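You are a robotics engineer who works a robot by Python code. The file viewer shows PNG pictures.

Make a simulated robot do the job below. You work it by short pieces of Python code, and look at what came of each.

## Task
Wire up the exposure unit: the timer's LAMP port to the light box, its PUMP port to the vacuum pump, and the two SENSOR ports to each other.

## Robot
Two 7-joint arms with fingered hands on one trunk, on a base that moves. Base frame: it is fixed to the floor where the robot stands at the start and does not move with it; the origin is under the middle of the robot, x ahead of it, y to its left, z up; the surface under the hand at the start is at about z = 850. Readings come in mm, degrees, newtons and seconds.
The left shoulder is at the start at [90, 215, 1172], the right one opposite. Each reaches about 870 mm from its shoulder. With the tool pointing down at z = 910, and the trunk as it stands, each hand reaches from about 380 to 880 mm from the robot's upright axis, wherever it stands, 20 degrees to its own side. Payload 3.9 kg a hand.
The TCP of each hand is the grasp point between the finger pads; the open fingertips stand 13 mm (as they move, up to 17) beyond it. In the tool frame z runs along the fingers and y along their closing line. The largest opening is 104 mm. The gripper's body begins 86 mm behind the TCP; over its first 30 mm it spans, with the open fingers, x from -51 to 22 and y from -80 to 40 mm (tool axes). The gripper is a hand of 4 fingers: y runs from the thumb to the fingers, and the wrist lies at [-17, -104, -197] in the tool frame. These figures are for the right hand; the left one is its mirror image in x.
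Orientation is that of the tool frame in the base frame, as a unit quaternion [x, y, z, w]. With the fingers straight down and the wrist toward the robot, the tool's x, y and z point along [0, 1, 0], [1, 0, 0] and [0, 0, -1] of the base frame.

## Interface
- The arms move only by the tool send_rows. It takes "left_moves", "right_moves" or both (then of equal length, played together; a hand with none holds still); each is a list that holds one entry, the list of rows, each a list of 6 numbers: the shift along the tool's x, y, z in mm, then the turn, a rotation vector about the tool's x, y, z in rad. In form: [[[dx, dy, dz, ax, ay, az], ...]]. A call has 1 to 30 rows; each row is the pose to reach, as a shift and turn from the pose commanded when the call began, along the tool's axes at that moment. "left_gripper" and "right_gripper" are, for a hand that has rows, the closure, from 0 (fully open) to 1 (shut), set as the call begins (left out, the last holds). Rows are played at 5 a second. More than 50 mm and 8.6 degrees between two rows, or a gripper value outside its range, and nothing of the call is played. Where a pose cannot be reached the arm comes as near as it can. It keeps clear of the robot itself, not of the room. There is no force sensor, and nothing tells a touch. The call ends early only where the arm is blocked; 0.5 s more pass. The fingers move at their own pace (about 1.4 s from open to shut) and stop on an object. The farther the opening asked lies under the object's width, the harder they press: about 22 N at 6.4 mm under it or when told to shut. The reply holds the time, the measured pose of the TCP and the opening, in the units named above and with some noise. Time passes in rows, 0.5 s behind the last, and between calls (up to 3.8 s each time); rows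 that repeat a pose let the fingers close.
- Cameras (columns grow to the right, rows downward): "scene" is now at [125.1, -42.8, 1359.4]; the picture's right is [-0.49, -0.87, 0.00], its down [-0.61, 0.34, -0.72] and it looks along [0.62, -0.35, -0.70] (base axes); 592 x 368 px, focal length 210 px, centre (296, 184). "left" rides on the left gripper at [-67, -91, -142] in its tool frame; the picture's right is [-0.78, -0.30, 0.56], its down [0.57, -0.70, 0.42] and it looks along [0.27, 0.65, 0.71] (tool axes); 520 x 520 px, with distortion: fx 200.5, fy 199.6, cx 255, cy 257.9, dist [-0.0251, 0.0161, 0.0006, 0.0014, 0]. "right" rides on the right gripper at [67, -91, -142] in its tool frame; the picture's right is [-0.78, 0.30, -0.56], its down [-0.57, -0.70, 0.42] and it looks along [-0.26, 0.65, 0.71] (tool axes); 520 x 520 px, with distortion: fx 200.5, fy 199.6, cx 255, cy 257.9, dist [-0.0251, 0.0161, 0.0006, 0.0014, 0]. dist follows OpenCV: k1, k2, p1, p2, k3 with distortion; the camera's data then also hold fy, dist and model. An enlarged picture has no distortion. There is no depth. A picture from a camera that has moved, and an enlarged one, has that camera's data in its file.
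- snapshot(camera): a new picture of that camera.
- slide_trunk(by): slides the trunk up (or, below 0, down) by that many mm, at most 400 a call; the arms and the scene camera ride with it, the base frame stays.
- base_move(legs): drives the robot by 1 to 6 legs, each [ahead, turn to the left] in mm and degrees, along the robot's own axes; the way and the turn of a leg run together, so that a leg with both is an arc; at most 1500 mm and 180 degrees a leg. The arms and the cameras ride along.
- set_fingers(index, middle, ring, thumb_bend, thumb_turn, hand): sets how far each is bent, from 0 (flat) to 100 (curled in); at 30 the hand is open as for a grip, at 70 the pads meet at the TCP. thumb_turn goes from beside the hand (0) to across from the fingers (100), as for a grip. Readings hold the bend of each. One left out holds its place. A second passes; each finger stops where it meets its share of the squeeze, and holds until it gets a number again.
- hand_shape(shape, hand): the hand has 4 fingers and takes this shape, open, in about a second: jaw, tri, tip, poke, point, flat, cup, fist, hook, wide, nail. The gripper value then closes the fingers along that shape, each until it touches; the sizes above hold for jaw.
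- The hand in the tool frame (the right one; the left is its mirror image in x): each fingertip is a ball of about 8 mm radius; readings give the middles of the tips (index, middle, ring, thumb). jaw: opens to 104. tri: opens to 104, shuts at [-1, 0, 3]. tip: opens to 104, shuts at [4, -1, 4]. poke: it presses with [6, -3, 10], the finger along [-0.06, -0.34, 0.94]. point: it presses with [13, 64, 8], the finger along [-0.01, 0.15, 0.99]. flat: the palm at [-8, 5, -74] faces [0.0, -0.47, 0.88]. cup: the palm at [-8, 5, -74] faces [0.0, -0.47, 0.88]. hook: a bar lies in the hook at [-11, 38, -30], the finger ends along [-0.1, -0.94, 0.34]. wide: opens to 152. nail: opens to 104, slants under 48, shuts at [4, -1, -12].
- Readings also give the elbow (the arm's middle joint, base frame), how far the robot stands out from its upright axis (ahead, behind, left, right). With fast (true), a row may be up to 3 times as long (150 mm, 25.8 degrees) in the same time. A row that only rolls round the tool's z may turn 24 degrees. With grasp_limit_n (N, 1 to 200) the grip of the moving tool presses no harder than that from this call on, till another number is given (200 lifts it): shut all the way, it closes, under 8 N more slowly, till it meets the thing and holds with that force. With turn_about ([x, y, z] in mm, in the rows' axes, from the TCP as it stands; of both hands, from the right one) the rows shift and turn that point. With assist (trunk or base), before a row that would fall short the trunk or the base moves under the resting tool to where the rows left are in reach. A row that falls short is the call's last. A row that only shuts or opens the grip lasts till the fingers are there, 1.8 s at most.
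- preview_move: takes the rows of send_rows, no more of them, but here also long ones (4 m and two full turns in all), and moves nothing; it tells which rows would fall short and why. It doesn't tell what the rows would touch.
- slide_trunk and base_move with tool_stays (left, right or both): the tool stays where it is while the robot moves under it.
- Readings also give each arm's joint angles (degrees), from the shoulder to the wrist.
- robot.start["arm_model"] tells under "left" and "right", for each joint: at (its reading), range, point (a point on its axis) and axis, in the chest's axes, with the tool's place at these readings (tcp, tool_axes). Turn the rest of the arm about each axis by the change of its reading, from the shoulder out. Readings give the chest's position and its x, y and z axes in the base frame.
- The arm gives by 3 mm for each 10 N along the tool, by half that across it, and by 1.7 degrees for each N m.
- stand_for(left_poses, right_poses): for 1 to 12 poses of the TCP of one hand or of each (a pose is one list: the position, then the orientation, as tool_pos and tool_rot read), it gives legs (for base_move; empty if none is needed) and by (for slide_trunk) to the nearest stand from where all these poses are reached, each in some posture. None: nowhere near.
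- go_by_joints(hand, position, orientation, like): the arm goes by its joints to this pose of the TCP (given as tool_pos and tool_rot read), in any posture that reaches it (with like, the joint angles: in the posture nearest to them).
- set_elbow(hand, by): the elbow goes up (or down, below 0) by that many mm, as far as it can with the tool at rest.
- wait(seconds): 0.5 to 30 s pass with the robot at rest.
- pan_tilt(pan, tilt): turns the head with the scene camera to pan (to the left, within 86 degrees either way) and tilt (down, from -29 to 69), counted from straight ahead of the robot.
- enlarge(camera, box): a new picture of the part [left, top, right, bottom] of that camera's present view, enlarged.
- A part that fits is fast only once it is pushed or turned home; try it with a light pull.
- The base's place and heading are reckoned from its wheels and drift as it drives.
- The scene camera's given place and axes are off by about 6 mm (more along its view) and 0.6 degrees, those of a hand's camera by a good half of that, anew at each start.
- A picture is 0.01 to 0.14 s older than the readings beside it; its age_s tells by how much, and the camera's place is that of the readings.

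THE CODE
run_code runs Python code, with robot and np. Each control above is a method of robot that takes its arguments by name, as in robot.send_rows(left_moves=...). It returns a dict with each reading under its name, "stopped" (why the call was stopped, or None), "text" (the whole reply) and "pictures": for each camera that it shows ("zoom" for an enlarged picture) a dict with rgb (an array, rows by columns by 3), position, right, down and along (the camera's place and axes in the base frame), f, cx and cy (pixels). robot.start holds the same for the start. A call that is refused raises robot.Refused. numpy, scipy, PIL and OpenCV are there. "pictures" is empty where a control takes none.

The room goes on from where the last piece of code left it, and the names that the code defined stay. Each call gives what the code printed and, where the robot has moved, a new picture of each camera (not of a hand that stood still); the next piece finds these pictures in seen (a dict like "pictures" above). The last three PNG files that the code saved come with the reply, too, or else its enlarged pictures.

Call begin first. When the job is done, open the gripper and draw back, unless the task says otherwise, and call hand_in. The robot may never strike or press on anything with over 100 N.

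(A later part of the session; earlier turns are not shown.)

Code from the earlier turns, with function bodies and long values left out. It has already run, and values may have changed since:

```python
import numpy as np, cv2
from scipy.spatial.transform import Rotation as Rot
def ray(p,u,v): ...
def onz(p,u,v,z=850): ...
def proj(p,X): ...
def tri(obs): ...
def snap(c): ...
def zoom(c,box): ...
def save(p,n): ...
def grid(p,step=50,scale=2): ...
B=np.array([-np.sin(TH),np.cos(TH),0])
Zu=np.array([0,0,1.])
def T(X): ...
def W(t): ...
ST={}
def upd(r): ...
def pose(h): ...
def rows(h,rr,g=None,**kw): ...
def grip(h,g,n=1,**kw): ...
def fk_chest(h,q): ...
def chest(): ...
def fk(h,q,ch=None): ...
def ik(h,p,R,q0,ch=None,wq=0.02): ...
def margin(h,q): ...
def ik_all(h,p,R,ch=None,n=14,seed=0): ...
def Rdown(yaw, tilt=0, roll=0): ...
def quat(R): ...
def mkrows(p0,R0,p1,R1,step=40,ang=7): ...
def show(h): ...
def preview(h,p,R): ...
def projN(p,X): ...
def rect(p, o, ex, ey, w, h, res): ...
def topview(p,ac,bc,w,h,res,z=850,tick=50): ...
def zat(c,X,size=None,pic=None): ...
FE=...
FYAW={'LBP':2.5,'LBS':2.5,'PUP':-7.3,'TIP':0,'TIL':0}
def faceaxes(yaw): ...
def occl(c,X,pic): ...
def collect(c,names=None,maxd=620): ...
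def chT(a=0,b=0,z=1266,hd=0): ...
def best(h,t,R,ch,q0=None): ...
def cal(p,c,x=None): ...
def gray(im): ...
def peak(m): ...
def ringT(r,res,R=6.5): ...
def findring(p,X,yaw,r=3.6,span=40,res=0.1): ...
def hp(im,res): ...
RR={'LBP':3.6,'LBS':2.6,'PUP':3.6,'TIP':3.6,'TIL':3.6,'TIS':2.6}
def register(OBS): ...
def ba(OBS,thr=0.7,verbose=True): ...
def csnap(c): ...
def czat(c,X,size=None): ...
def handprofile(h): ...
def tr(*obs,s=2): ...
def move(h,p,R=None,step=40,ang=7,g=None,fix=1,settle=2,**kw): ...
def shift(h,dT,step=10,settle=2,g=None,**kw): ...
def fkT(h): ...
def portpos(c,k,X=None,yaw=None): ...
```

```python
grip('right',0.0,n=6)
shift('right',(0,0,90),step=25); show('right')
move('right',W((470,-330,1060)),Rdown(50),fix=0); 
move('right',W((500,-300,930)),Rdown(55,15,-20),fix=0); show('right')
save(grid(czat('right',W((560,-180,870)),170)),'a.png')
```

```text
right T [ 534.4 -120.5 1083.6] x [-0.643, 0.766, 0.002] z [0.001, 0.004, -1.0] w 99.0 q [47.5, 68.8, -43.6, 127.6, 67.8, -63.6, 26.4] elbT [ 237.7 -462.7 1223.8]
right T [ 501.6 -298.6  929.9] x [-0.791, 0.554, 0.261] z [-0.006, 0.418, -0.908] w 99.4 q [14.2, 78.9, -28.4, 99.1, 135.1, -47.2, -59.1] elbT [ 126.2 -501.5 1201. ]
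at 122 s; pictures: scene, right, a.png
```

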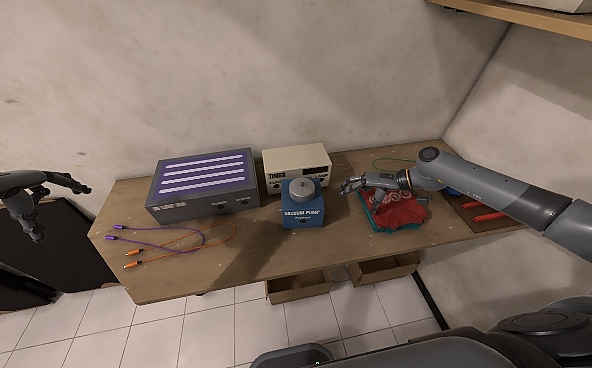

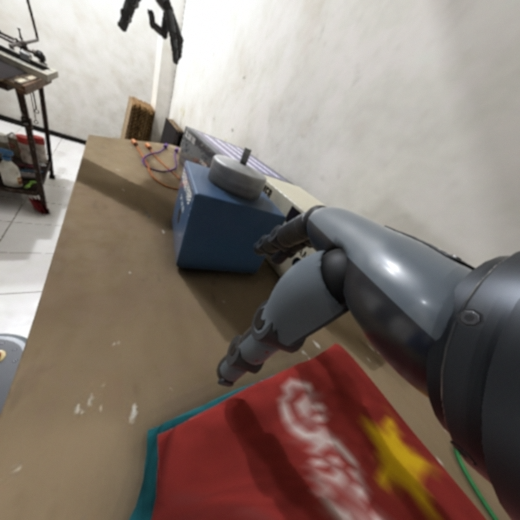

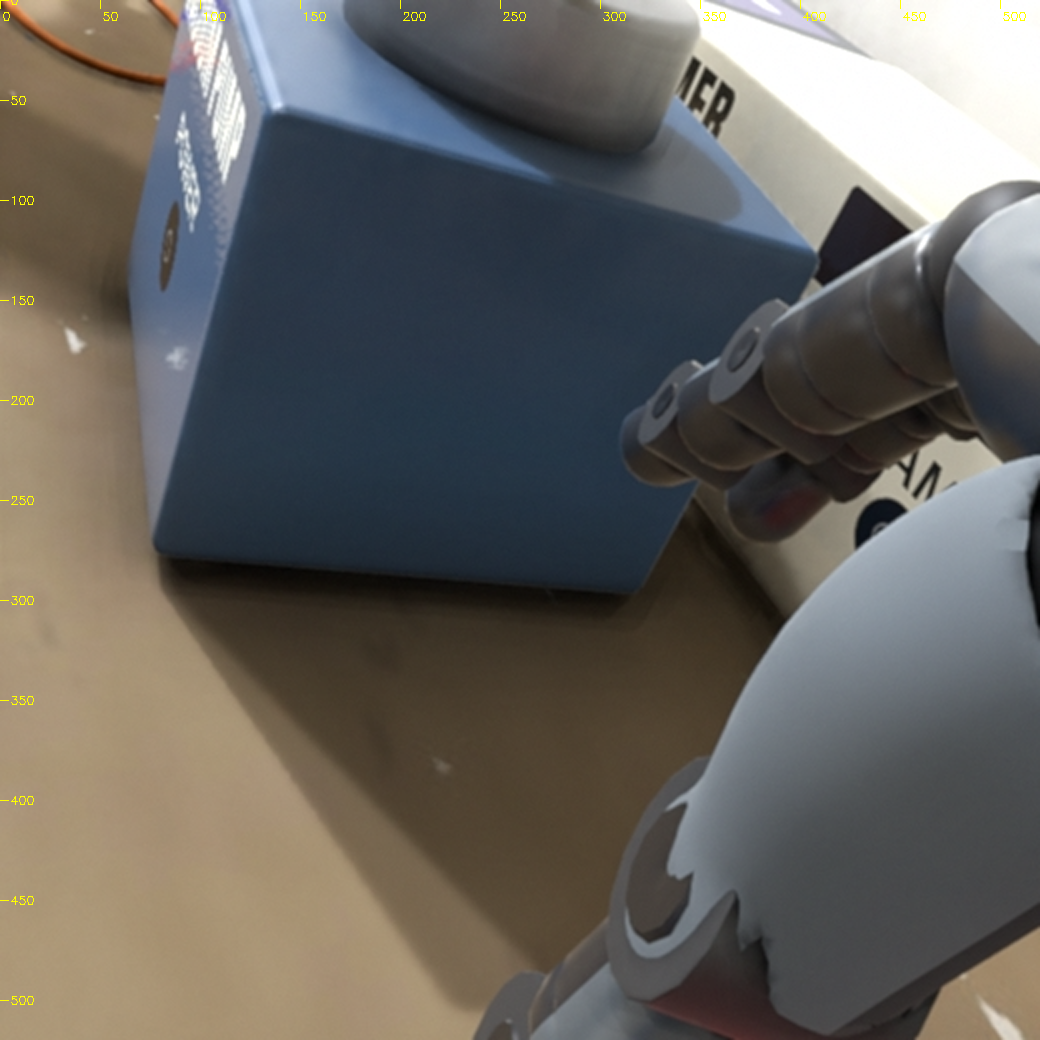

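```python
CMD={h:pose(h) for h in('left','right')}
def sync(h,k=1.0):
    p,R=pose(h); pc,Rc=CMD[h]
    CMD[h]=(pc+k*(p-pc),Rc@Rot.from_rotvec(k*Rot.from_matrix(Rc.T@R).as_rotvec()).as_matrix())
def rows(h,rr,g=None,**kw):
    a={h+'_moves':[[[float(x) for x in r] for r in rr]]}
    if g is not None: a[h+'_gripper']=float(g)
    r=upd(robot.send_rows(**a,**kw)); p,R=CMD[h]
    CMD[h]=(p+R@np.array(rr[-1][:3],float),R@Rot.from_rotvec(np.array(rr[-1][3:],float)).as_matrix())
    if r['stopped'] or 'short' in r['text']:
        print(r['text'][:400]); sync(h)
    return r
def dev(h):
    p,R=pose(h); pc,Rc=CMD[h]; return T(p-pc),np.degrees(T(Rot.from_matrix(R@Rc.T).as_rotvec()))
def move(h,p,R=None,step=40,ang=7,g=None,settle=2,free=True,**kw):
    p=np.array(p,float)
    if R is None: R=CMD[h][1]
    while True:
        rr=mkrows(*CMD[h],p,R,step,ang); last=len(rr)+settle<=30
        r=rows(h,rr+[rr[-1]]*settle if last else rr[:26],g,**kw)
        if r['stopped'] or 'short' in r['text']: return False
        if last: break
    d,a=dev(h)
    if np.linalg.norm(d)>4 or np.linalg.norm(a)>1: print('dev',h,d,a)
    if free and settle: sync(h,0.3)
    return True
def shift(h,dT,step=10,settle=2,g=None,**kw):
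    return move(h,CMD[h][0]+W(dT),None,step=step,settle=settle,g=g,free=False,**kw)
upd(robot.hand_shape(shape='fist',hand='right')); print(ST['right_fingertips'])
move('right',W((560,-260,930)),Rdown(81.6,0,-25)); show('right'); print(dev('right'))
move('right',W((560,-245,885)),Rdown(81.6,0,-25),step=15); show('right'); print(dev('right'))
save(grid(czat('scene',W((540,-200,900)),100)),'a.png')
save(grid(czat('right',W((560,-200,890)),130)),'b.png')
```

```text
[[7.8, -6.6, -50.7], [-11.5, -8.2, -49.8], [-29.7, -10.1, -57.9], [23.9, 18.9, -20.1]]
dev right [-0.6 -4.7  2.4] [0.1 0.  0.1]
right T [ 559.4 -264.7  932.4] x [-0.989, 0.145, 0.0] z [0.061, 0.419, -0.906] w 0.1 q [31.1, 59.9, -30.8, 78.2, 127.9, -70.8, -83.0] elbT [ 211.5 -454.2 1149.2]
(array([-0.4, -3.3,  1.7]), array([0., 0., 0.]))
right T [ 559.  -245.8  884.8] x [-0.99, 0.144, 0.004] z [0.057, 0.417, -0.907] w 0.1 q [31.1, 55.0, -34.0, 73.8, 126.1, -68.6, -87.0] elbT [ 216.2 -440.5 1132. ]
(array([-0.7, -0.5, -0.1]), array([-0.1,  0.2,  0.1]))
at 127 s; pictures: scene, right, a.png, b.png
```

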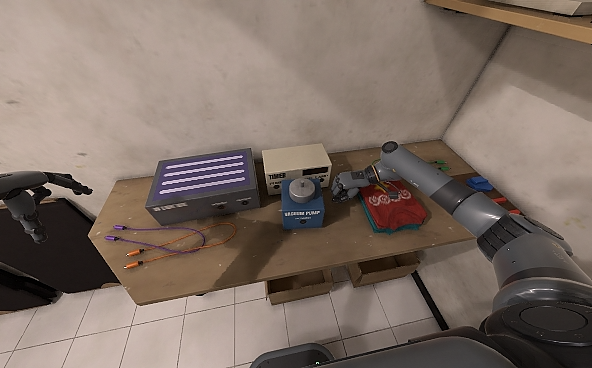

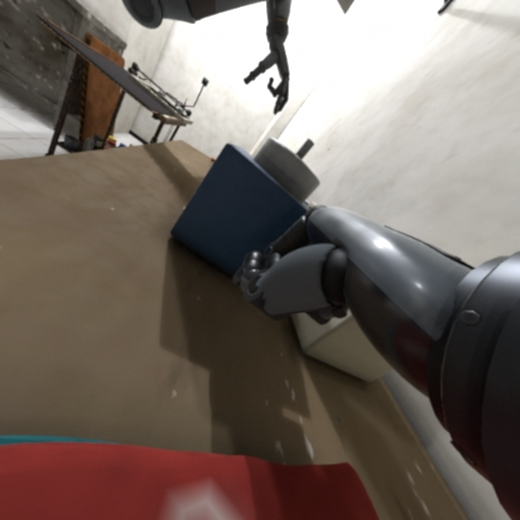

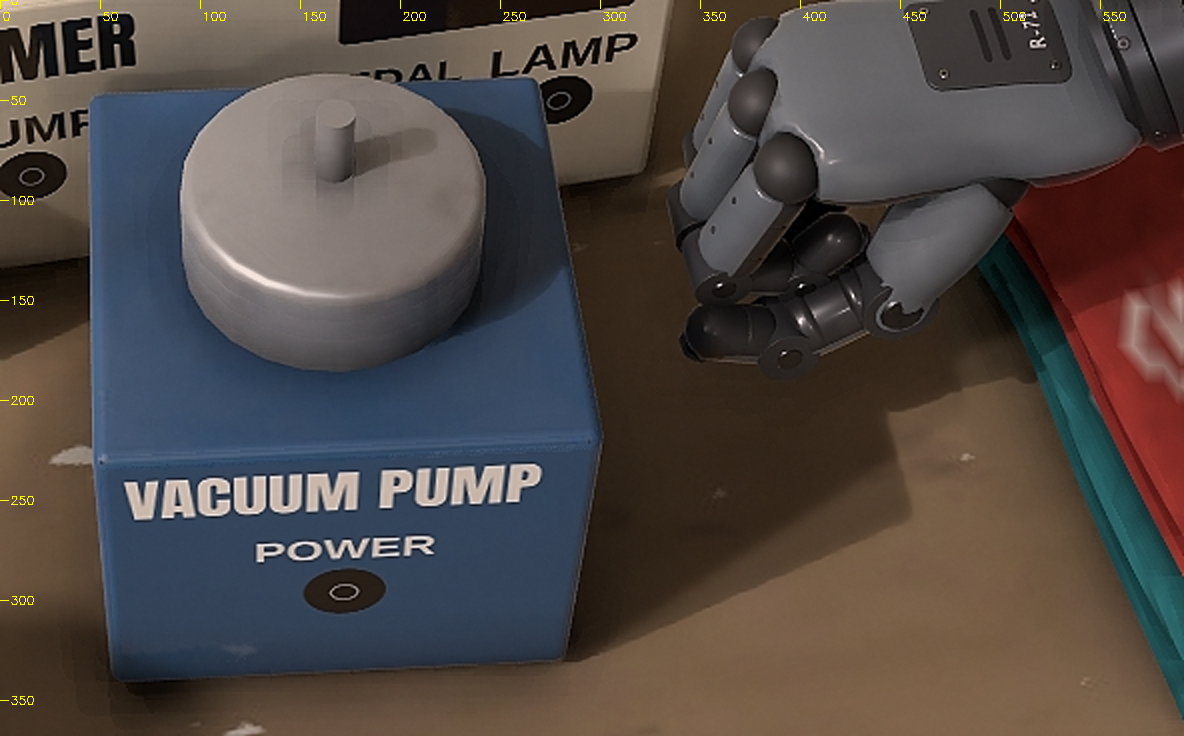

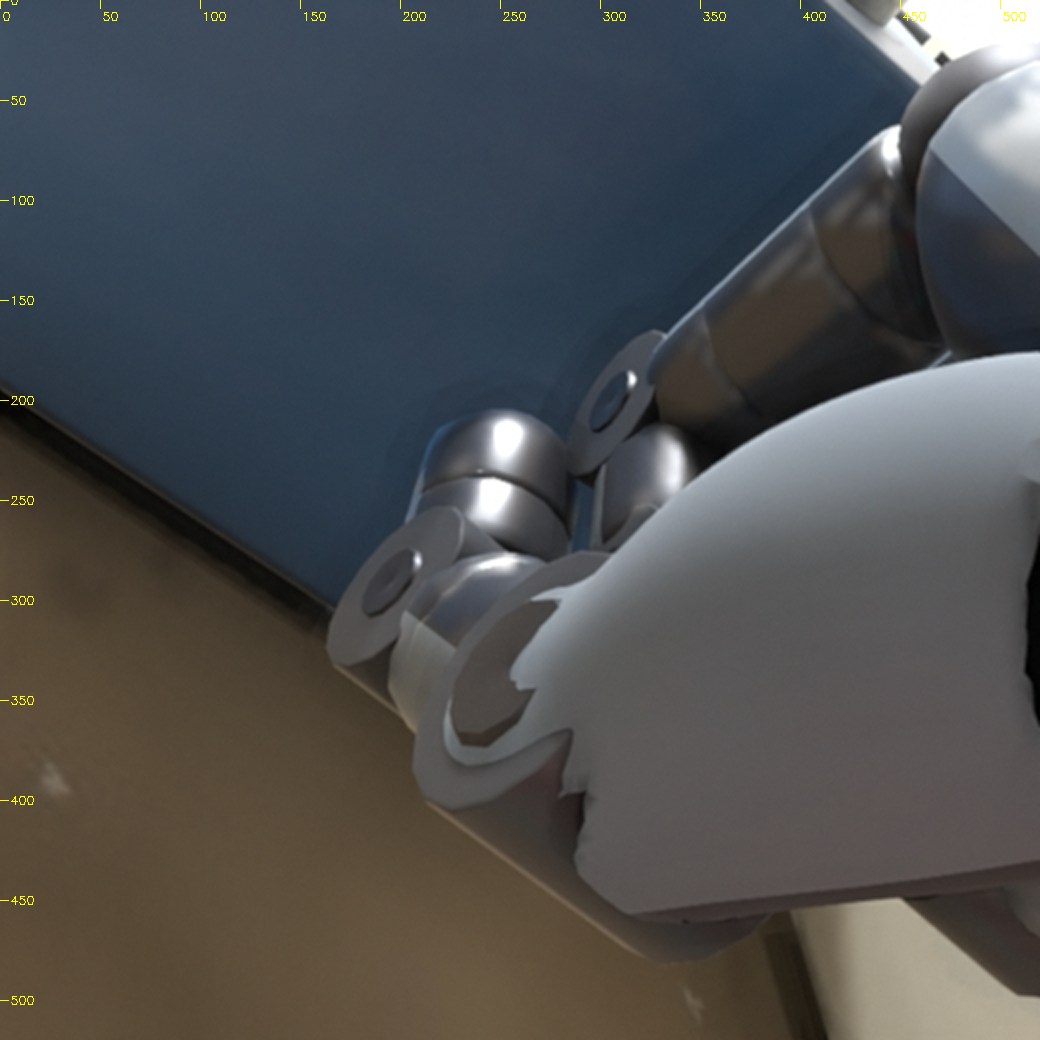

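```python
nP=np.array([np.sin(np.radians(8.4)),np.cos(np.radians(8.4)),0])
shift('right',nP*20,step=5); print(T(CMD['right'][0]),dev('right'))
v,P0=portpos('scene','PUP')
for i in range(14):
    shift('right',nP*2.5,step=1.3,settle=3); d,a=dev('right'); v,Pp=portpos('scene','PUP')
    print(T(CMD['right'][0]),'give %.1f'%(-d@nP),d,a,'pump',Pp-P0,ST['right_fingertips'][1],ST['right_fingertips'][3])
    if -d@nP>5.5 or np.linalg.norm(Pp-P0)>1.0: break
save(grid(czat('scene',W((540,-180,900)),100)),'a.png')
```

```text
[ 562.6 -225.4  884.9] (array([-1.6, -2.4,  0.4]), array([-0.1,  0.2,  0.1]))
[ 563.  -223.   884.9] give 1.1 [-1.4 -0.9  0.9] [-0.1  0.2  0.1] pump [0.  0.  0.1] [-11.4, -7.5, -56.2] [20.5, 16.1, -18.0]
[ 563.4 -220.5  884.9] give 0.7 [-1.3 -0.5 -0.5] [-0.1  0.2  0.1] pump [-0. -0.  0.] [-11.4, -7.5, -56.2] [20.5, 16.1, -18.0]
[ 563.7 -218.   884.9] give 1.0 [-0.5 -0.9 -0.5] [-0.1  0.2  0.1] pump [0. 0. 0.] [-11.4, -7.5, -56.2] [20.5, 16.1, -18.0]
[ 564.1 -215.6  884.9] give 0.7 [-0.3 -0.6  0.7] [-0.1  0.2  0.1] pump [-0. -0.  0.] [-11.4, -7.5, -56.2] [20.5, 16.1, -18.0]
[ 564.5 -213.1  884.9] give 0.9 [ 0.4 -0.9  0.5] [-0.1  0.2  0.1] pump [-0. -0.  0.] [-11.4, -7.5, -56.2] [20.5, 16.1, -18.0]
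[ 564.8 -210.6  884.9] give 0.6 [-0.6 -0.6  0.2] [-0.1  0.2  0.1] pump [-0. -0.  0.] [-11.4, -7.5, -56.2] [20.5, 16.1, -18.0]
[ 565.2 -208.1  884.9] give 0.8 [ 0.4 -0.8  1.5] [-0.1  0.2  0.1] pump [-0. -0.  0.] [-11.4, -7.5, -56.2] [20.5, 16.1, -18.0]
[ 565.5 -205.7  884.9] give 2.1 [ 0.7 -2.3  1.5] [0.2 0.2 0.1] pump [-0.  -0.  -0.1] [-11.4, -7.5, -56.2] [20.5, 16.1, -18.0]
dev right [ 0.1 -4.7  1. ] [0.2 0.  0.2]
[ 565.9 -203.2  884.9] give 4.7 [ 0.1 -4.7  1. ] [0.2 0.  0.2] pump [-0.  -0.1  0. ] [-11.4, -7.5, -56.2] [19.5, 16.5, -19.0]
dev right [-0.2 -7.1  1.2] [ 0.2 -0.   0. ]
[ 566.3 -200.7  884.9] give 7.0 [-0.2 -7.1  1.2] [ 0.2 -0.   0. ] pump [-0.  -0.  -0.1] [-11.4, -7.5, -56.2] [19.6, 16.5, -18.6]
at 140 s; pictures: scene, right, a.png
```

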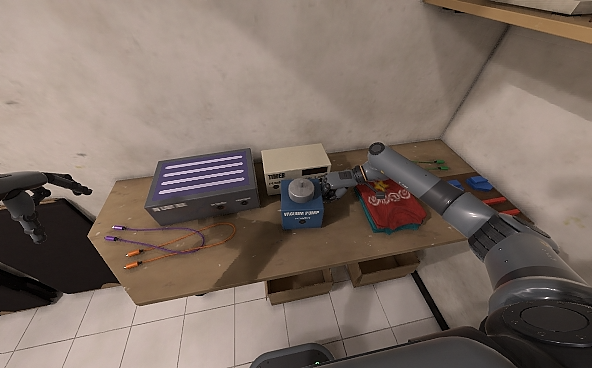

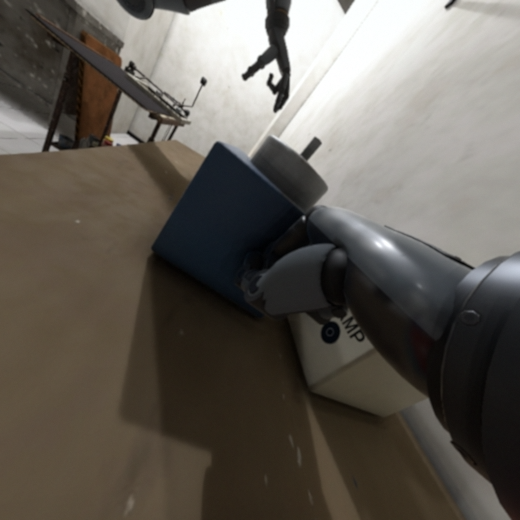

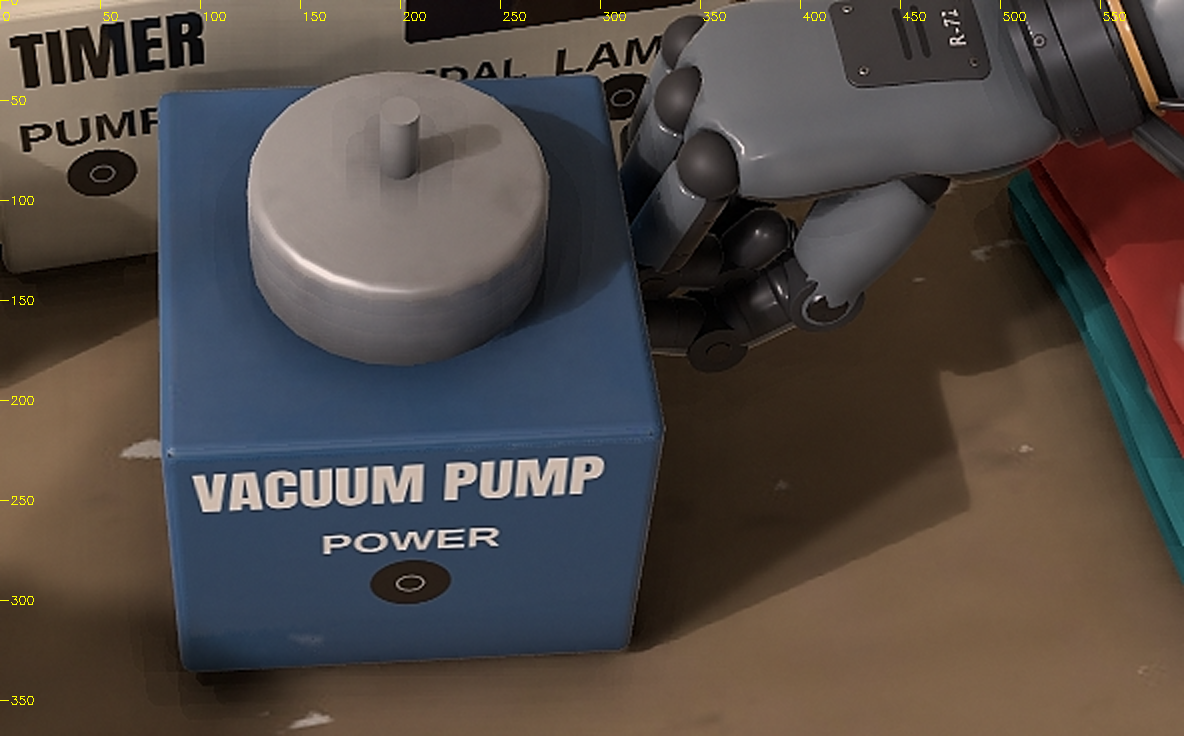

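```python
shift('right',-nP*24,step=6); print(T(CMD['right'][0]),dev('right'))
shift('right',(22,0,0),step=6); print(T(CMD['right'][0]),dev('right'))
class Trk:
    def __init__(s,c,t,ex,ey,w=30):
        s.c,s.X,s.ex,s.ey,s.w=c,W(t),ex,ey,w; s.ref=gray(rect(czat(c,s.X),s.X,ex,ey,w,w,0.2))
    def __call__(s):
        im=gray(rect(czat(s.c,s.X),s.X,s.ex,s.ey,s.w+30,s.w+30,0.2)); v,dx,dy=peak(cv2.matchTemplate(im,s.ref,cv2.TM_CCOEFF_NORMED))
        return np.array([dx*0.2,dy*0.2]),round(v,2)
tk=Trk('scene',(645,-150,958),-B,-Zu,30)
for i in range(14):
    shift('right',(2.5,0,0),step=1.3,settle=3); d,a=dev('right'); m,v=tk()
    print(T(CMD['right'][0]),'give %.1f'%(-d[0]),d,a,'timer',m,v,ST['right_fingertips'][2])
    if -d[0]>4.5 or np.linalg.norm(m)>0.7: break
save(grid(czat('scene',W((620,-200,900)),100)),'a.png')
```

```text
[ 562.8 -224.5  884.9] (array([-0.6, -1.2,  2.1]), array([0.1, 0.2, 0.1]))
[ 584.8 -224.5  884.9] (array([-1. , -0.4,  0.2]), array([0.1, 0.2, 0.1]))
[ 587.3 -224.5  884.9] give -0.0 [ 0.  -1.6  1.7] [0.1 0.2 0.1] timer [-0. -0.] 1.0 [-30.0, -9.6, -61.4]
[ 589.8 -224.5  884.9] give 1.0 [-1.  -1.5  1.4] [0.1 0.2 0.1] timer [0. 0.] 1.0 [-30.0, -9.6, -61.4]
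[ 592.3 -224.5  884.9] give -0.1 [ 0.1 -1.3  1.3] [0.1 0.2 0.1] timer [0. 0.] 1.0 [-30.0, -9.6, -61.4]
[ 594.8 -224.5  884.9] give -0.8 [ 0.8 -0.9  0.5] [ 0.1  0.1 -0.1] timer [ 0.  -0.1] 0.99 [-30.0, -9.6, -61.4]
[ 597.3 -224.5  884.9] give 0.9 [-0.9 -0.5  0.9] [0.1 0.2 0.1] timer [ 0.  -0.1] 0.99 [-30.0, -9.6, -61.4]
[ 599.8 -224.5  884.9] give 0.5 [-0.5 -0.4  0.1] [0.1 0.2 0.1] timer [ 0.  -0.1] 0.99 [-30.0, -9.6, -61.4]
[ 602.3 -224.5  884.9] give 0.8 [-0.8  0.7  0.5] [0.1 0.2 0.1] timer [ 0.  -0.1] 0.99 [-30.0, -9.6, -61.4]
[ 604.8 -224.5  884.9] give -0.7 [ 0.7 -0.4  0.1] [ 0.1  0.1 -0.1] timer [ 0.  -0.1] 0.99 [-30.0, -9.6, -61.4]
[ 607.3 -224.5  884.9] give 1.0 [-1.  -2.  -0.6] [-0.  -0.3  0.1] timer [ 0.  -0.1] 1.0 [-30.0, -9.6, -61.4]
[ 609.8 -224.5  884.9] give 3.7 [-3.7 -1.4 -0.4] [-0.2 -0.7  0. ] timer [-0.  0.] 1.0 [-30.0, -9.6, -61.4]
[ 612.3 -224.5  884.9] give 1.3 [-1.3 -1.1 -1.3] [ 0.3 -0.7 -0.1] timer [ 1.  -1.7] 0.99 [-30.0, -8.4, -60.6]
at 155 s; pictures: scene, right, a.png
```

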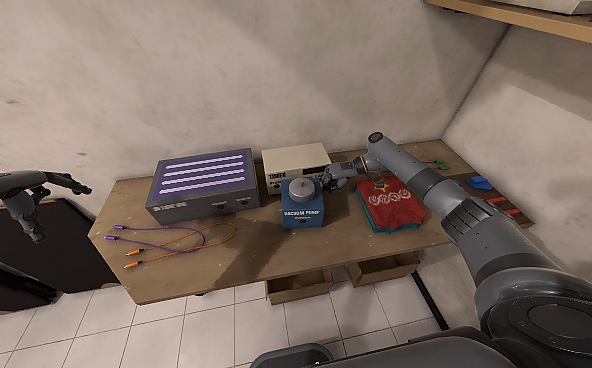

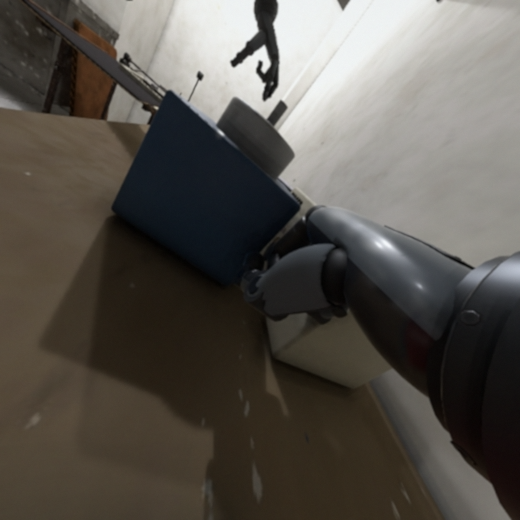

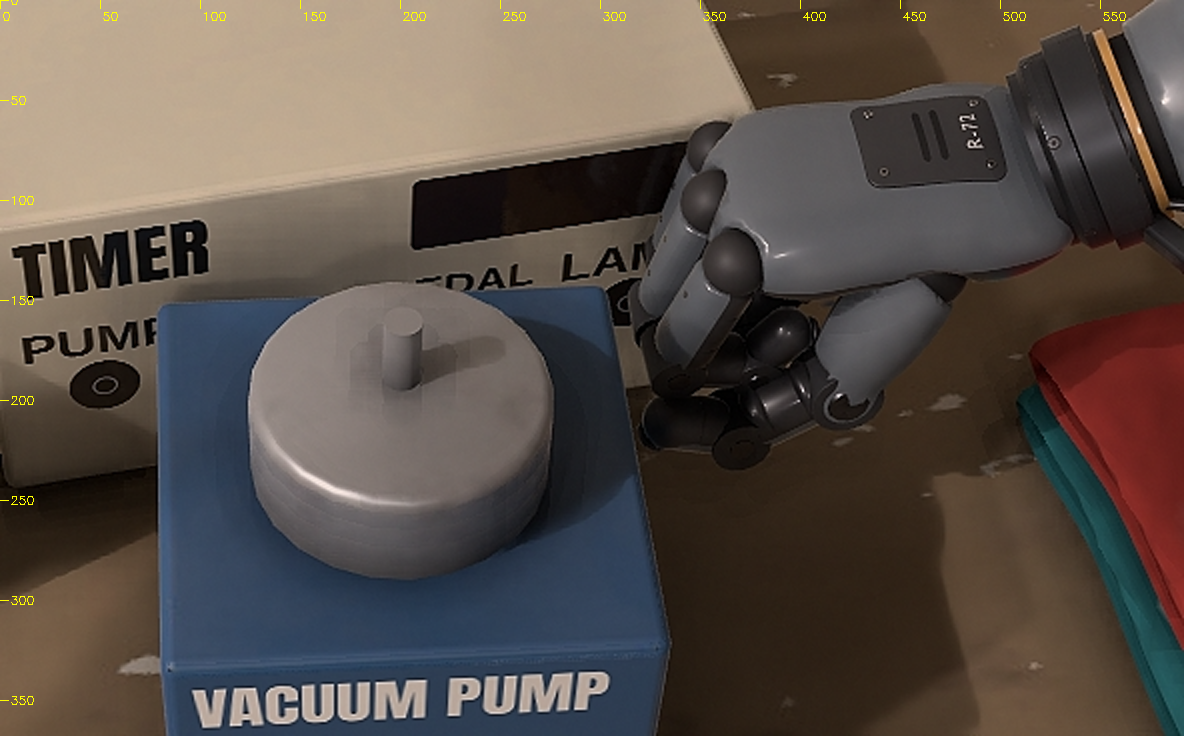

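```python
shift('right',(-20,-5,0),step=4); print(dev('right'),tk())
shift('right',(-20,-25,0),step=10)
shift('right',(0,0,130),step=30)
print(portpos('scene','TIP'),portpos('scene','TIL'),portpos('scene','PUP'))
Z=czat('scene',W((700,-130,900)),190); save(grid(Z),'a.png')
save(topview(Z,700,-130,420,300,0.4,849,20),'b.png')
```

```text
(array([-0.3, -2.1,  0.2]), array([ 0.1,  0.1, -0.1])) (array([ 1.1, -1.8], dtype=float32), 0.99)
(0.9174022078514099, array([646. , -52. , 897.6])) (0.8306010365486145, array([ 644.2, -220.7,  902.2])) (0.9052394032478333, array([ 479.4, -113.2,  898.5]))
at 160 s; pictures: scene, right, a.png, b.png
```

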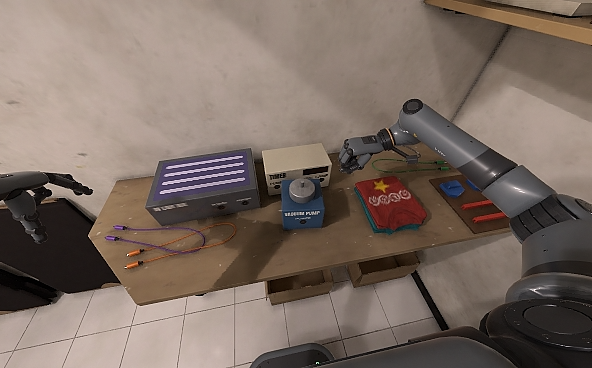

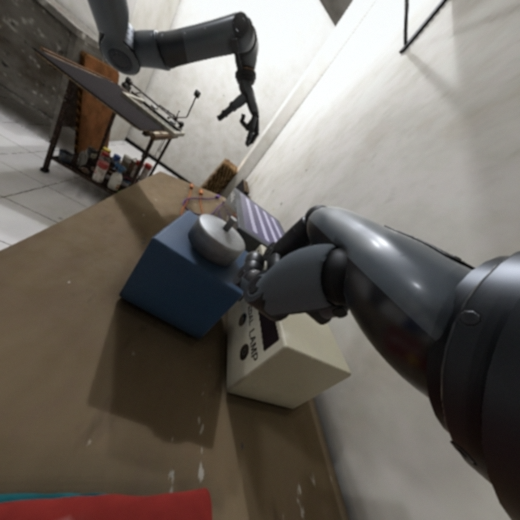

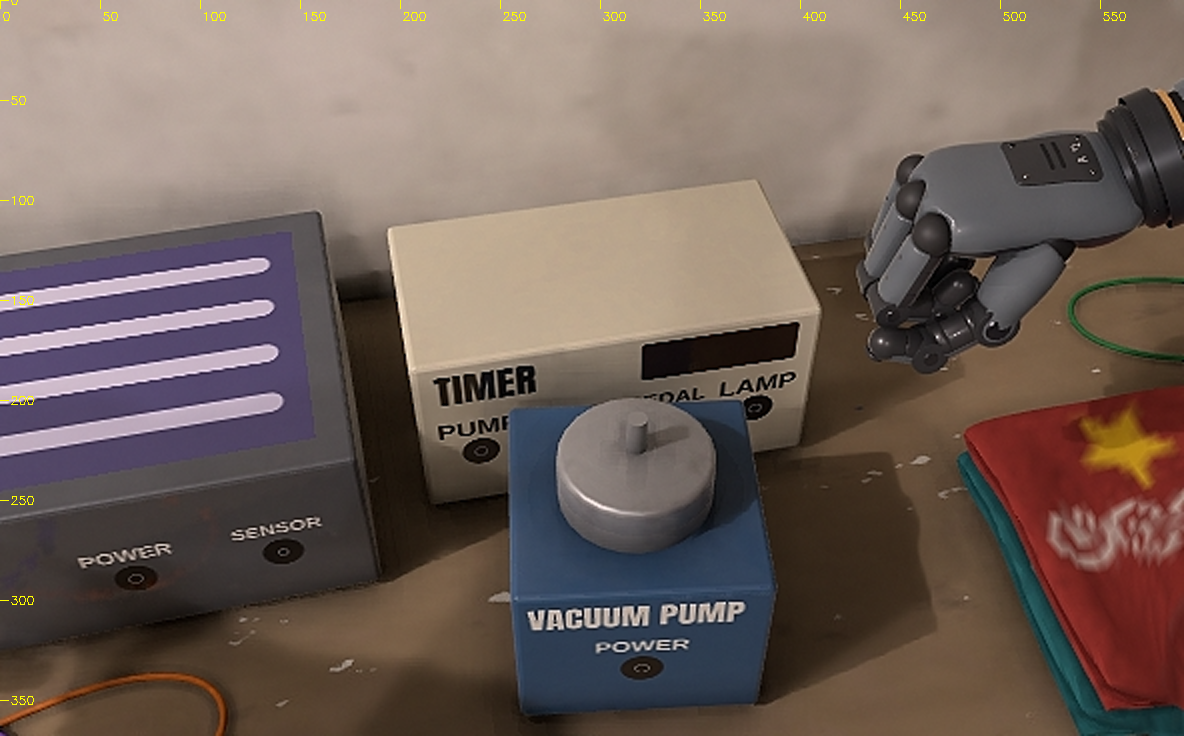

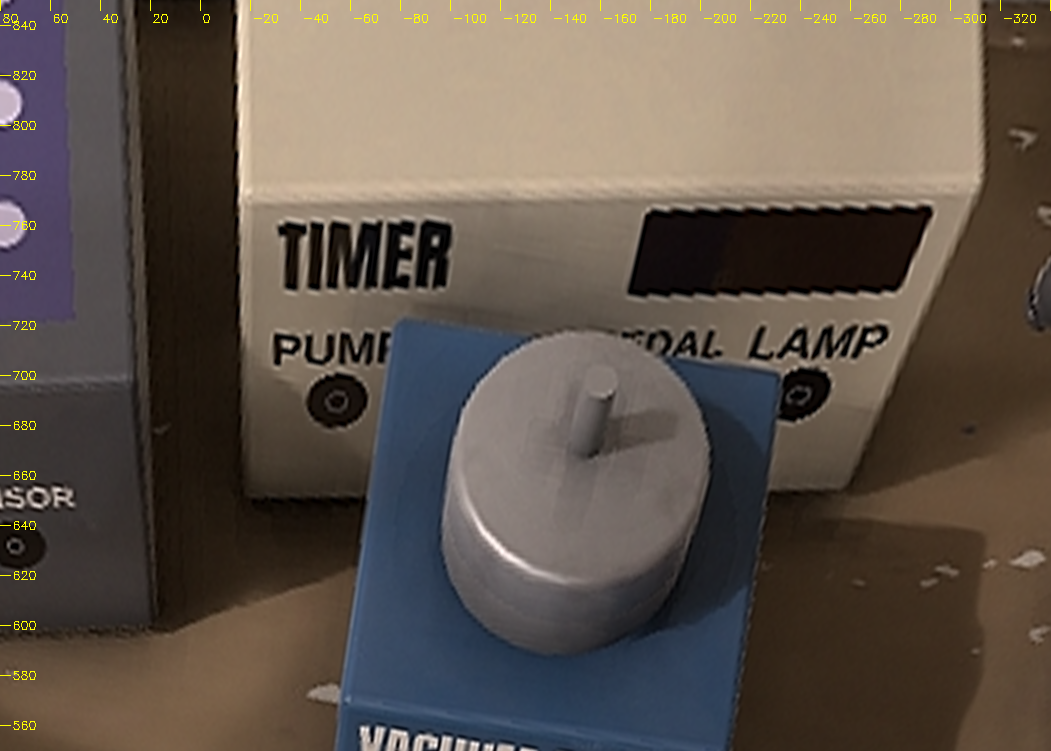

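```python
# pump's right face passes through (566,-207) for the TCP at first touch; go along it to the front corner
aP=np.array([np.cos(np.radians(8.4)),-np.sin(np.radians(8.4)),0])
c0=np.array([565.3,-207.5,0])-aP*92-nP*14
move('right',W((c0[0],c0[1]-25,1000)),Rdown(81.6,0,-25)); 
move('right',W((c0[0],c0[1]-10,880)),step=25); move('right',W((c0[0],c0[1],880)),step=5); show('right')
v,P0=portpos('scene','PUP')
for i in range(14):
    shift('right',nP*2.0,step=1.0,settle=3); d,a=dev('right'); v,Pp=portpos('scene','PUP')
    print(T(CMD['right'][0]),'give %.1f'%(-d@nP),d,a,'pump',Pp-P0,ST['right_fingertips'][1],ST['right_fingertips'][3])
    if -d@nP>6.8 or np.linalg.norm(Pp-P0)>1.0: break
save(grid(czat('scene',W((500,-160,900)),100)),'a.png')
```

```text
right T [ 471.  -210.   879.8] x [-0.99, 0.144, 0.004] z [0.057, 0.417, -0.907] w 0.1 q [16.4, 65.6, -32.9, 99.3, 127.7, -55.1, -83.3] elbT [ 149.2 -476.3 1144.3]
[ 472.2 -206.6  879.9] give 0.6 [ 0.1 -0.6  1.4] [-0.1  0.1  0. ] pump [0.  0.  0.1] [-11.4, -7.5, -56.2] [21.0, 17.1, -19.3]
[ 472.4 -204.6  879.9] give 1.4 [-1.5 -1.2 -0.9] [-0.1  0.1  0. ] pump [ 0.   0.1 -0. ] [-11.4, -7.5, -56.2] [21.0, 17.1, -19.3]
[ 472.7 -202.6  879.9] give 0.7 [-2.2 -0.3  1.5] [-0.1  0.1  0. ] pump [ 0.  0. -0.] [-11.4, -7.5, -56.2] [21.0, 17.1, -19.3]
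[ 473.  -200.6  879.9] give -0.6 [-0.6  0.7  0.6] [-0.1  0.1  0. ] pump [ 0.  0. -0.] [-11.4, -7.5, -56.2] [21.0, 17.1, -19.3]
[ 473.3 -198.6  879.9] give 0.7 [ 0.4 -0.8  0.9] [-0.1  0.1  0. ] pump [ 0.  0. -0.] [-11.4, -7.5, -56.2] [21.0, 17.1, -19.3]
[ 473.6 -196.7  879.9] give -1.1 [-0.5  1.2  1.2] [-0.1  0.1  0. ] pump [ 0.  0. -0.] [-11.4, -7.5, -56.2] [21.0, 17.1, -19.3]
[ 473.9 -194.7  879.9] give 1.0 [-0.3 -1.   0.6] [-0.1  0.1  0. ] pump [ 0.  0. -0.] [-11.4, -7.5, -56.2] [21.0, 17.1, -19.3]
[ 474.2 -192.7  879.9] give 1.1 [-1.8 -0.8  1.2] [ 0.1 -0.1 -0.1] pump [ 0.  0. -0.] [-11.4, -7.5, -56.2] [21.0, 17.1, -19.3]
[ 474.5 -190.7  879.9] give 1.8 [-0.5 -1.7  0.3] [ 0.3 -0.1 -0. ] pump [-0.  -0.1 -0.1] [-10.6, -6.4, -56.7] [21.0, 17.1, -19.3]
[ 474.8 -188.8  879.9] give 3.8 [-0.8 -3.7  0.3] [ 0.3 -0.1 -0.2] pump [0.  0.  0.1] [-10.6, -6.4, -56.7] [21.0, 17.1, -19.3]
dev right [-3.3 -6.8  1. ] [ 0.5 -0.1 -0.3]
[ 475.1 -186.8  879.9] give 7.2 [-3.3 -6.8  1. ] [ 0.5 -0.1 -0.3] pump [ 0.3  2.4 -0. ] [-10.7, -7.3, -56.2] [21.0, 17.1, -19.3]
at 178 s; pictures: scene, right, a.png
```

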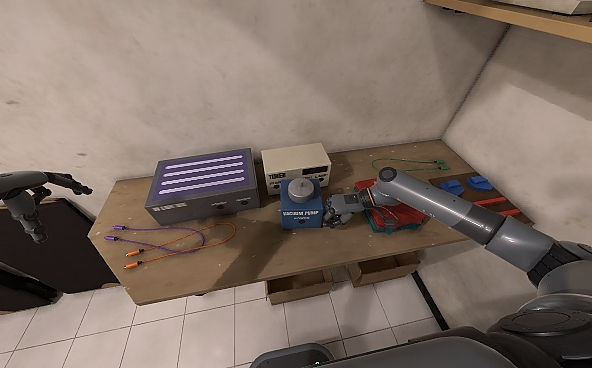

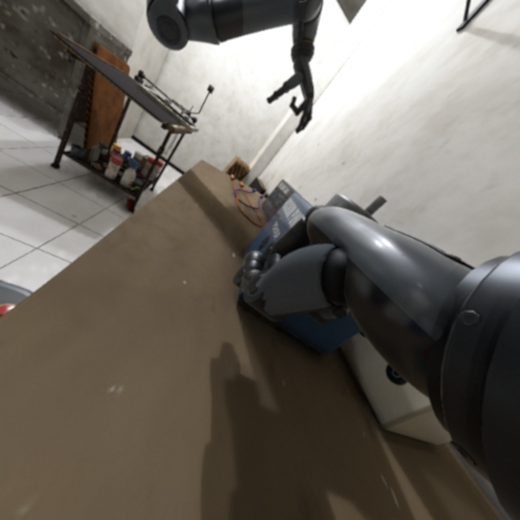

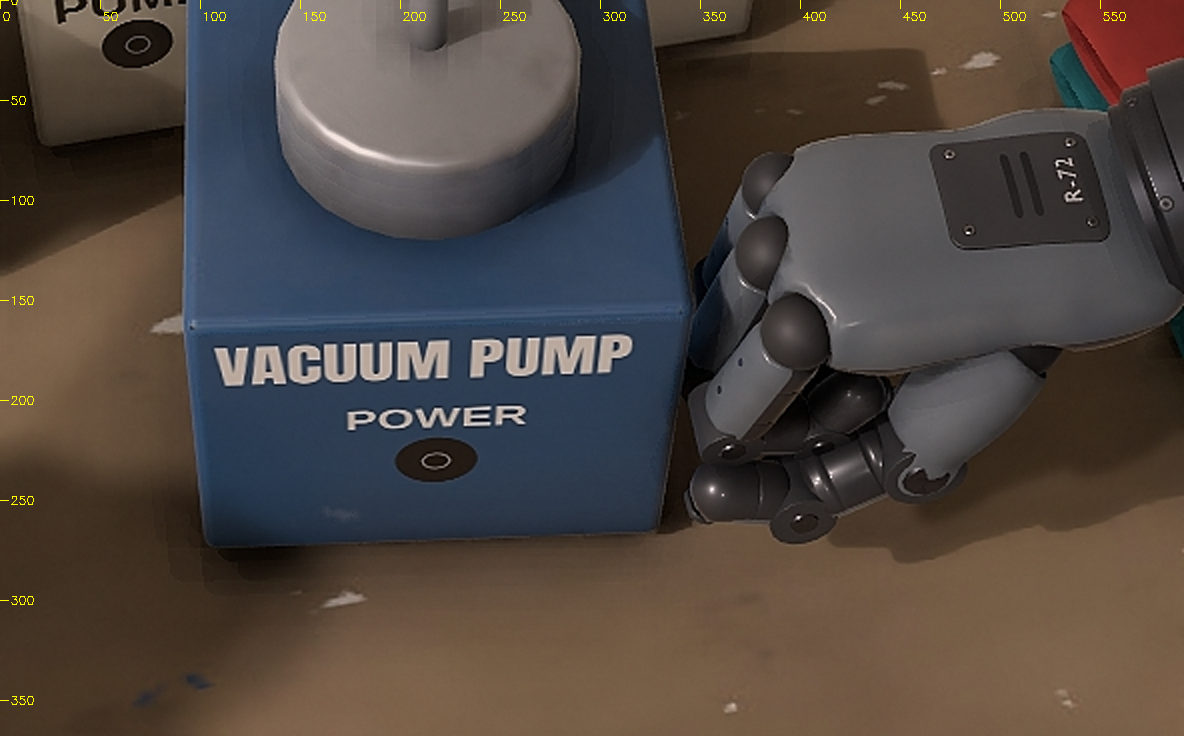

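```python
shift('right',-nP*30,step=8); shift('right',(0,-10,130),step=35)
def trunk(by,**kw):
    r=upd(robot.slide_trunk(by=by,**kw)); upd(robot.wait(seconds=0.5))
    for h in CMD: sync(h)
    print('chest',T(ST['chest position']))
trunk(-60)
move('right',W((585,-240,950)),Rdown(60,0,-20)); show('right')
move('right',W((585,-236,868)),step=25); show('right')
tk=Trk('scene',(646,-60,955),-B,-Zu,30)
for i in range(6):
    shift('right',(5,0,0),step=2,settle=2); d,a=dev('right')
    print(T(CMD['right'][0]),d,a)
    if -d[0]>6: break
save(grid(czat('scene',W((640,-160,900)),130)),'a.png')
```

```text
dev right [-3.3 -0.1  2.9] [0.  0.1 0. ]
chest [   0.7   -0.9 1201.8]
right T [ 586.8 -242.2  951.6] x [-0.866, 0.501, -0.003] z [0.175, 0.297, -0.939] w 0.1 q [32.1, 75.0, -34.7, 102.4, 118.7, -43.0, -49.6] elbT [ 183.3 -487.8 1152.2]
right T [ 585.1 -237.1  866.5] x [-0.865, 0.502, -0.003] z [0.177, 0.299, -0.938] w 0.1 q [28.6, 67.0, -38.4, 96.0, 116.2, -39.9, -57.7] elbT [ 188.6 -477.1 1110.8]
[ 590.  -236.3  867.5] [ 0.5 -0.4 -2. ] [ 0.1 -0.2 -0.1]
[ 595.  -236.3  867.5] [1.  1.2 1.5] [-0.  -0.1 -0. ]
[ 600.  -236.3  867.5] [ 0.5  0.1 -1.2] [-0.  -0.1 -0. ]
[ 605.  -236.3  867.5] [ 0.7  0.3 -1.8] [ 0.1 -0.2 -0.1]
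[ 610.  -236.3  867.5] [-0.  -0.9 -1.2] [ 0.1 -0.1  0. ]
[ 615.  -236.3  867.5] [-3.1  1.5 -0.8] [ 0.1 -0.6 -0.2]
at 192 s; pictures: scene, right, left, a.png
```

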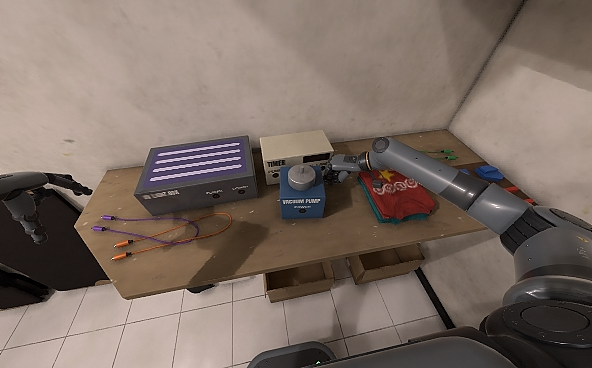

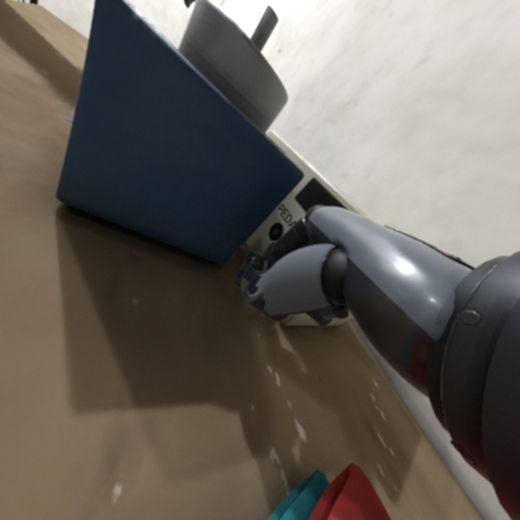

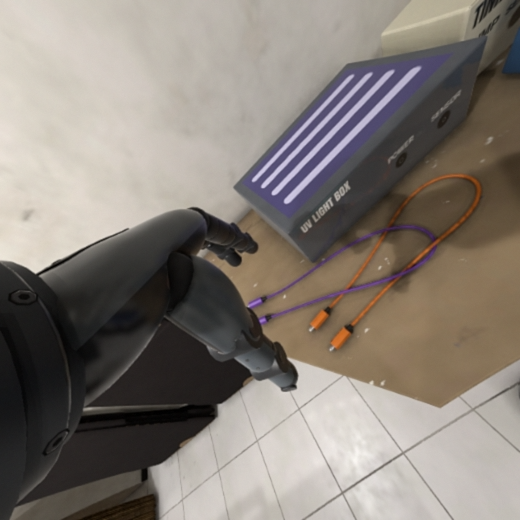

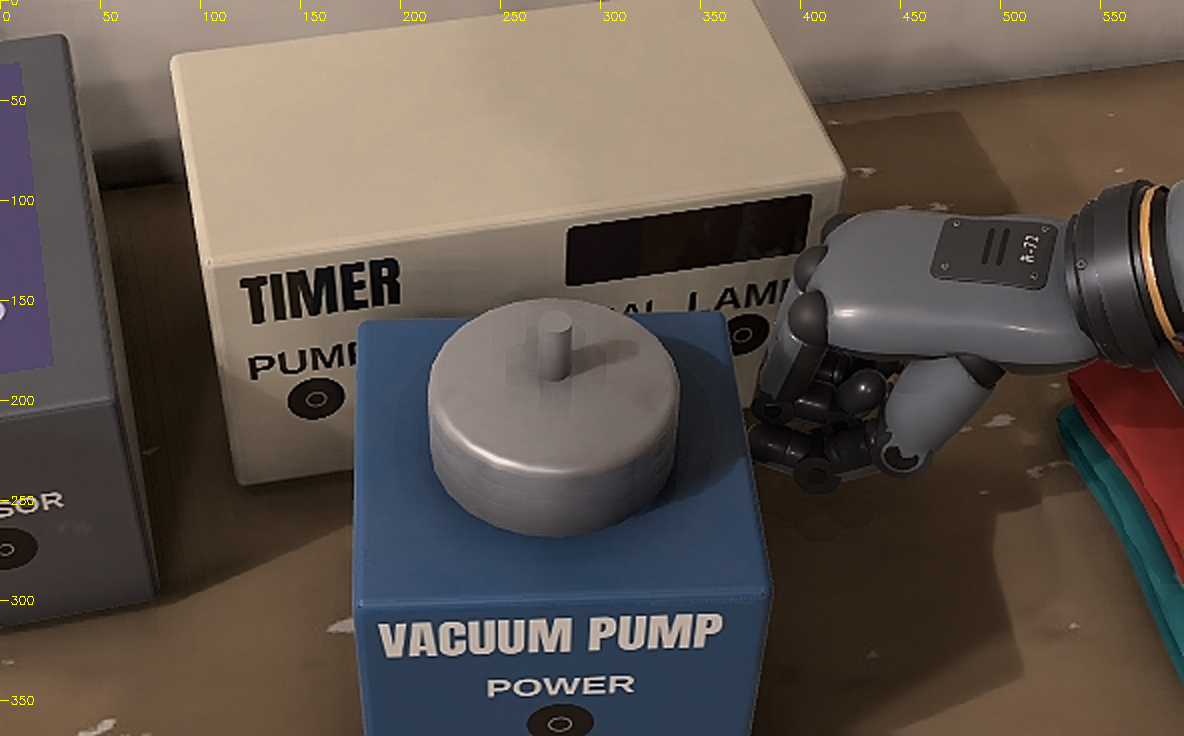

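```python
for i in range(4):
    shift('right',(8,2.5,0),step=2,settle=2); d,a=dev('right')
    print(T(CMD['right'][0]),d,a,ST['right_fingertips'][2])
    if np.linalg.norm(d)>8: break
Z=czat('scene',W((640,-160,900)),150); save(grid(Z),'a.png')
def topdev(Z,z,ac=660,bc=-120): return topview(Z,ac,bc,400,400,0.45,z,20)
save(topdev(Z,972),'b.png')
```

```text
dev right [-4.1  0.  -1.5] [ 0.2 -0.6 -0.3]
[ 623.  -233.8  867.5] [-4.1  0.  -1.5] [ 0.2 -0.6 -0.3] [-29.7, -8.9, -60.9]
[ 631.  -231.3  867.5] [-1.8 -0.4 -1.2] [ 0.2 -0.5 -0.4] [-29.9, -10.2, -60.5]
[ 639.  -228.8  867.5] [-2.1 -1.5 -1.8] [ 0.2 -0.5 -0.4] [-30.5, -9.8, -62.7]
dev right [-3.8 -1.9 -0.8] [ 0.2 -0.5 -0.4]
[ 647.  -226.3  867.5] [-3.8 -1.9 -0.8] [ 0.2 -0.5 -0.4] [-30.2, -10.0, -60.9]
at 198 s; pictures: scene, right, a.png, b.png
```

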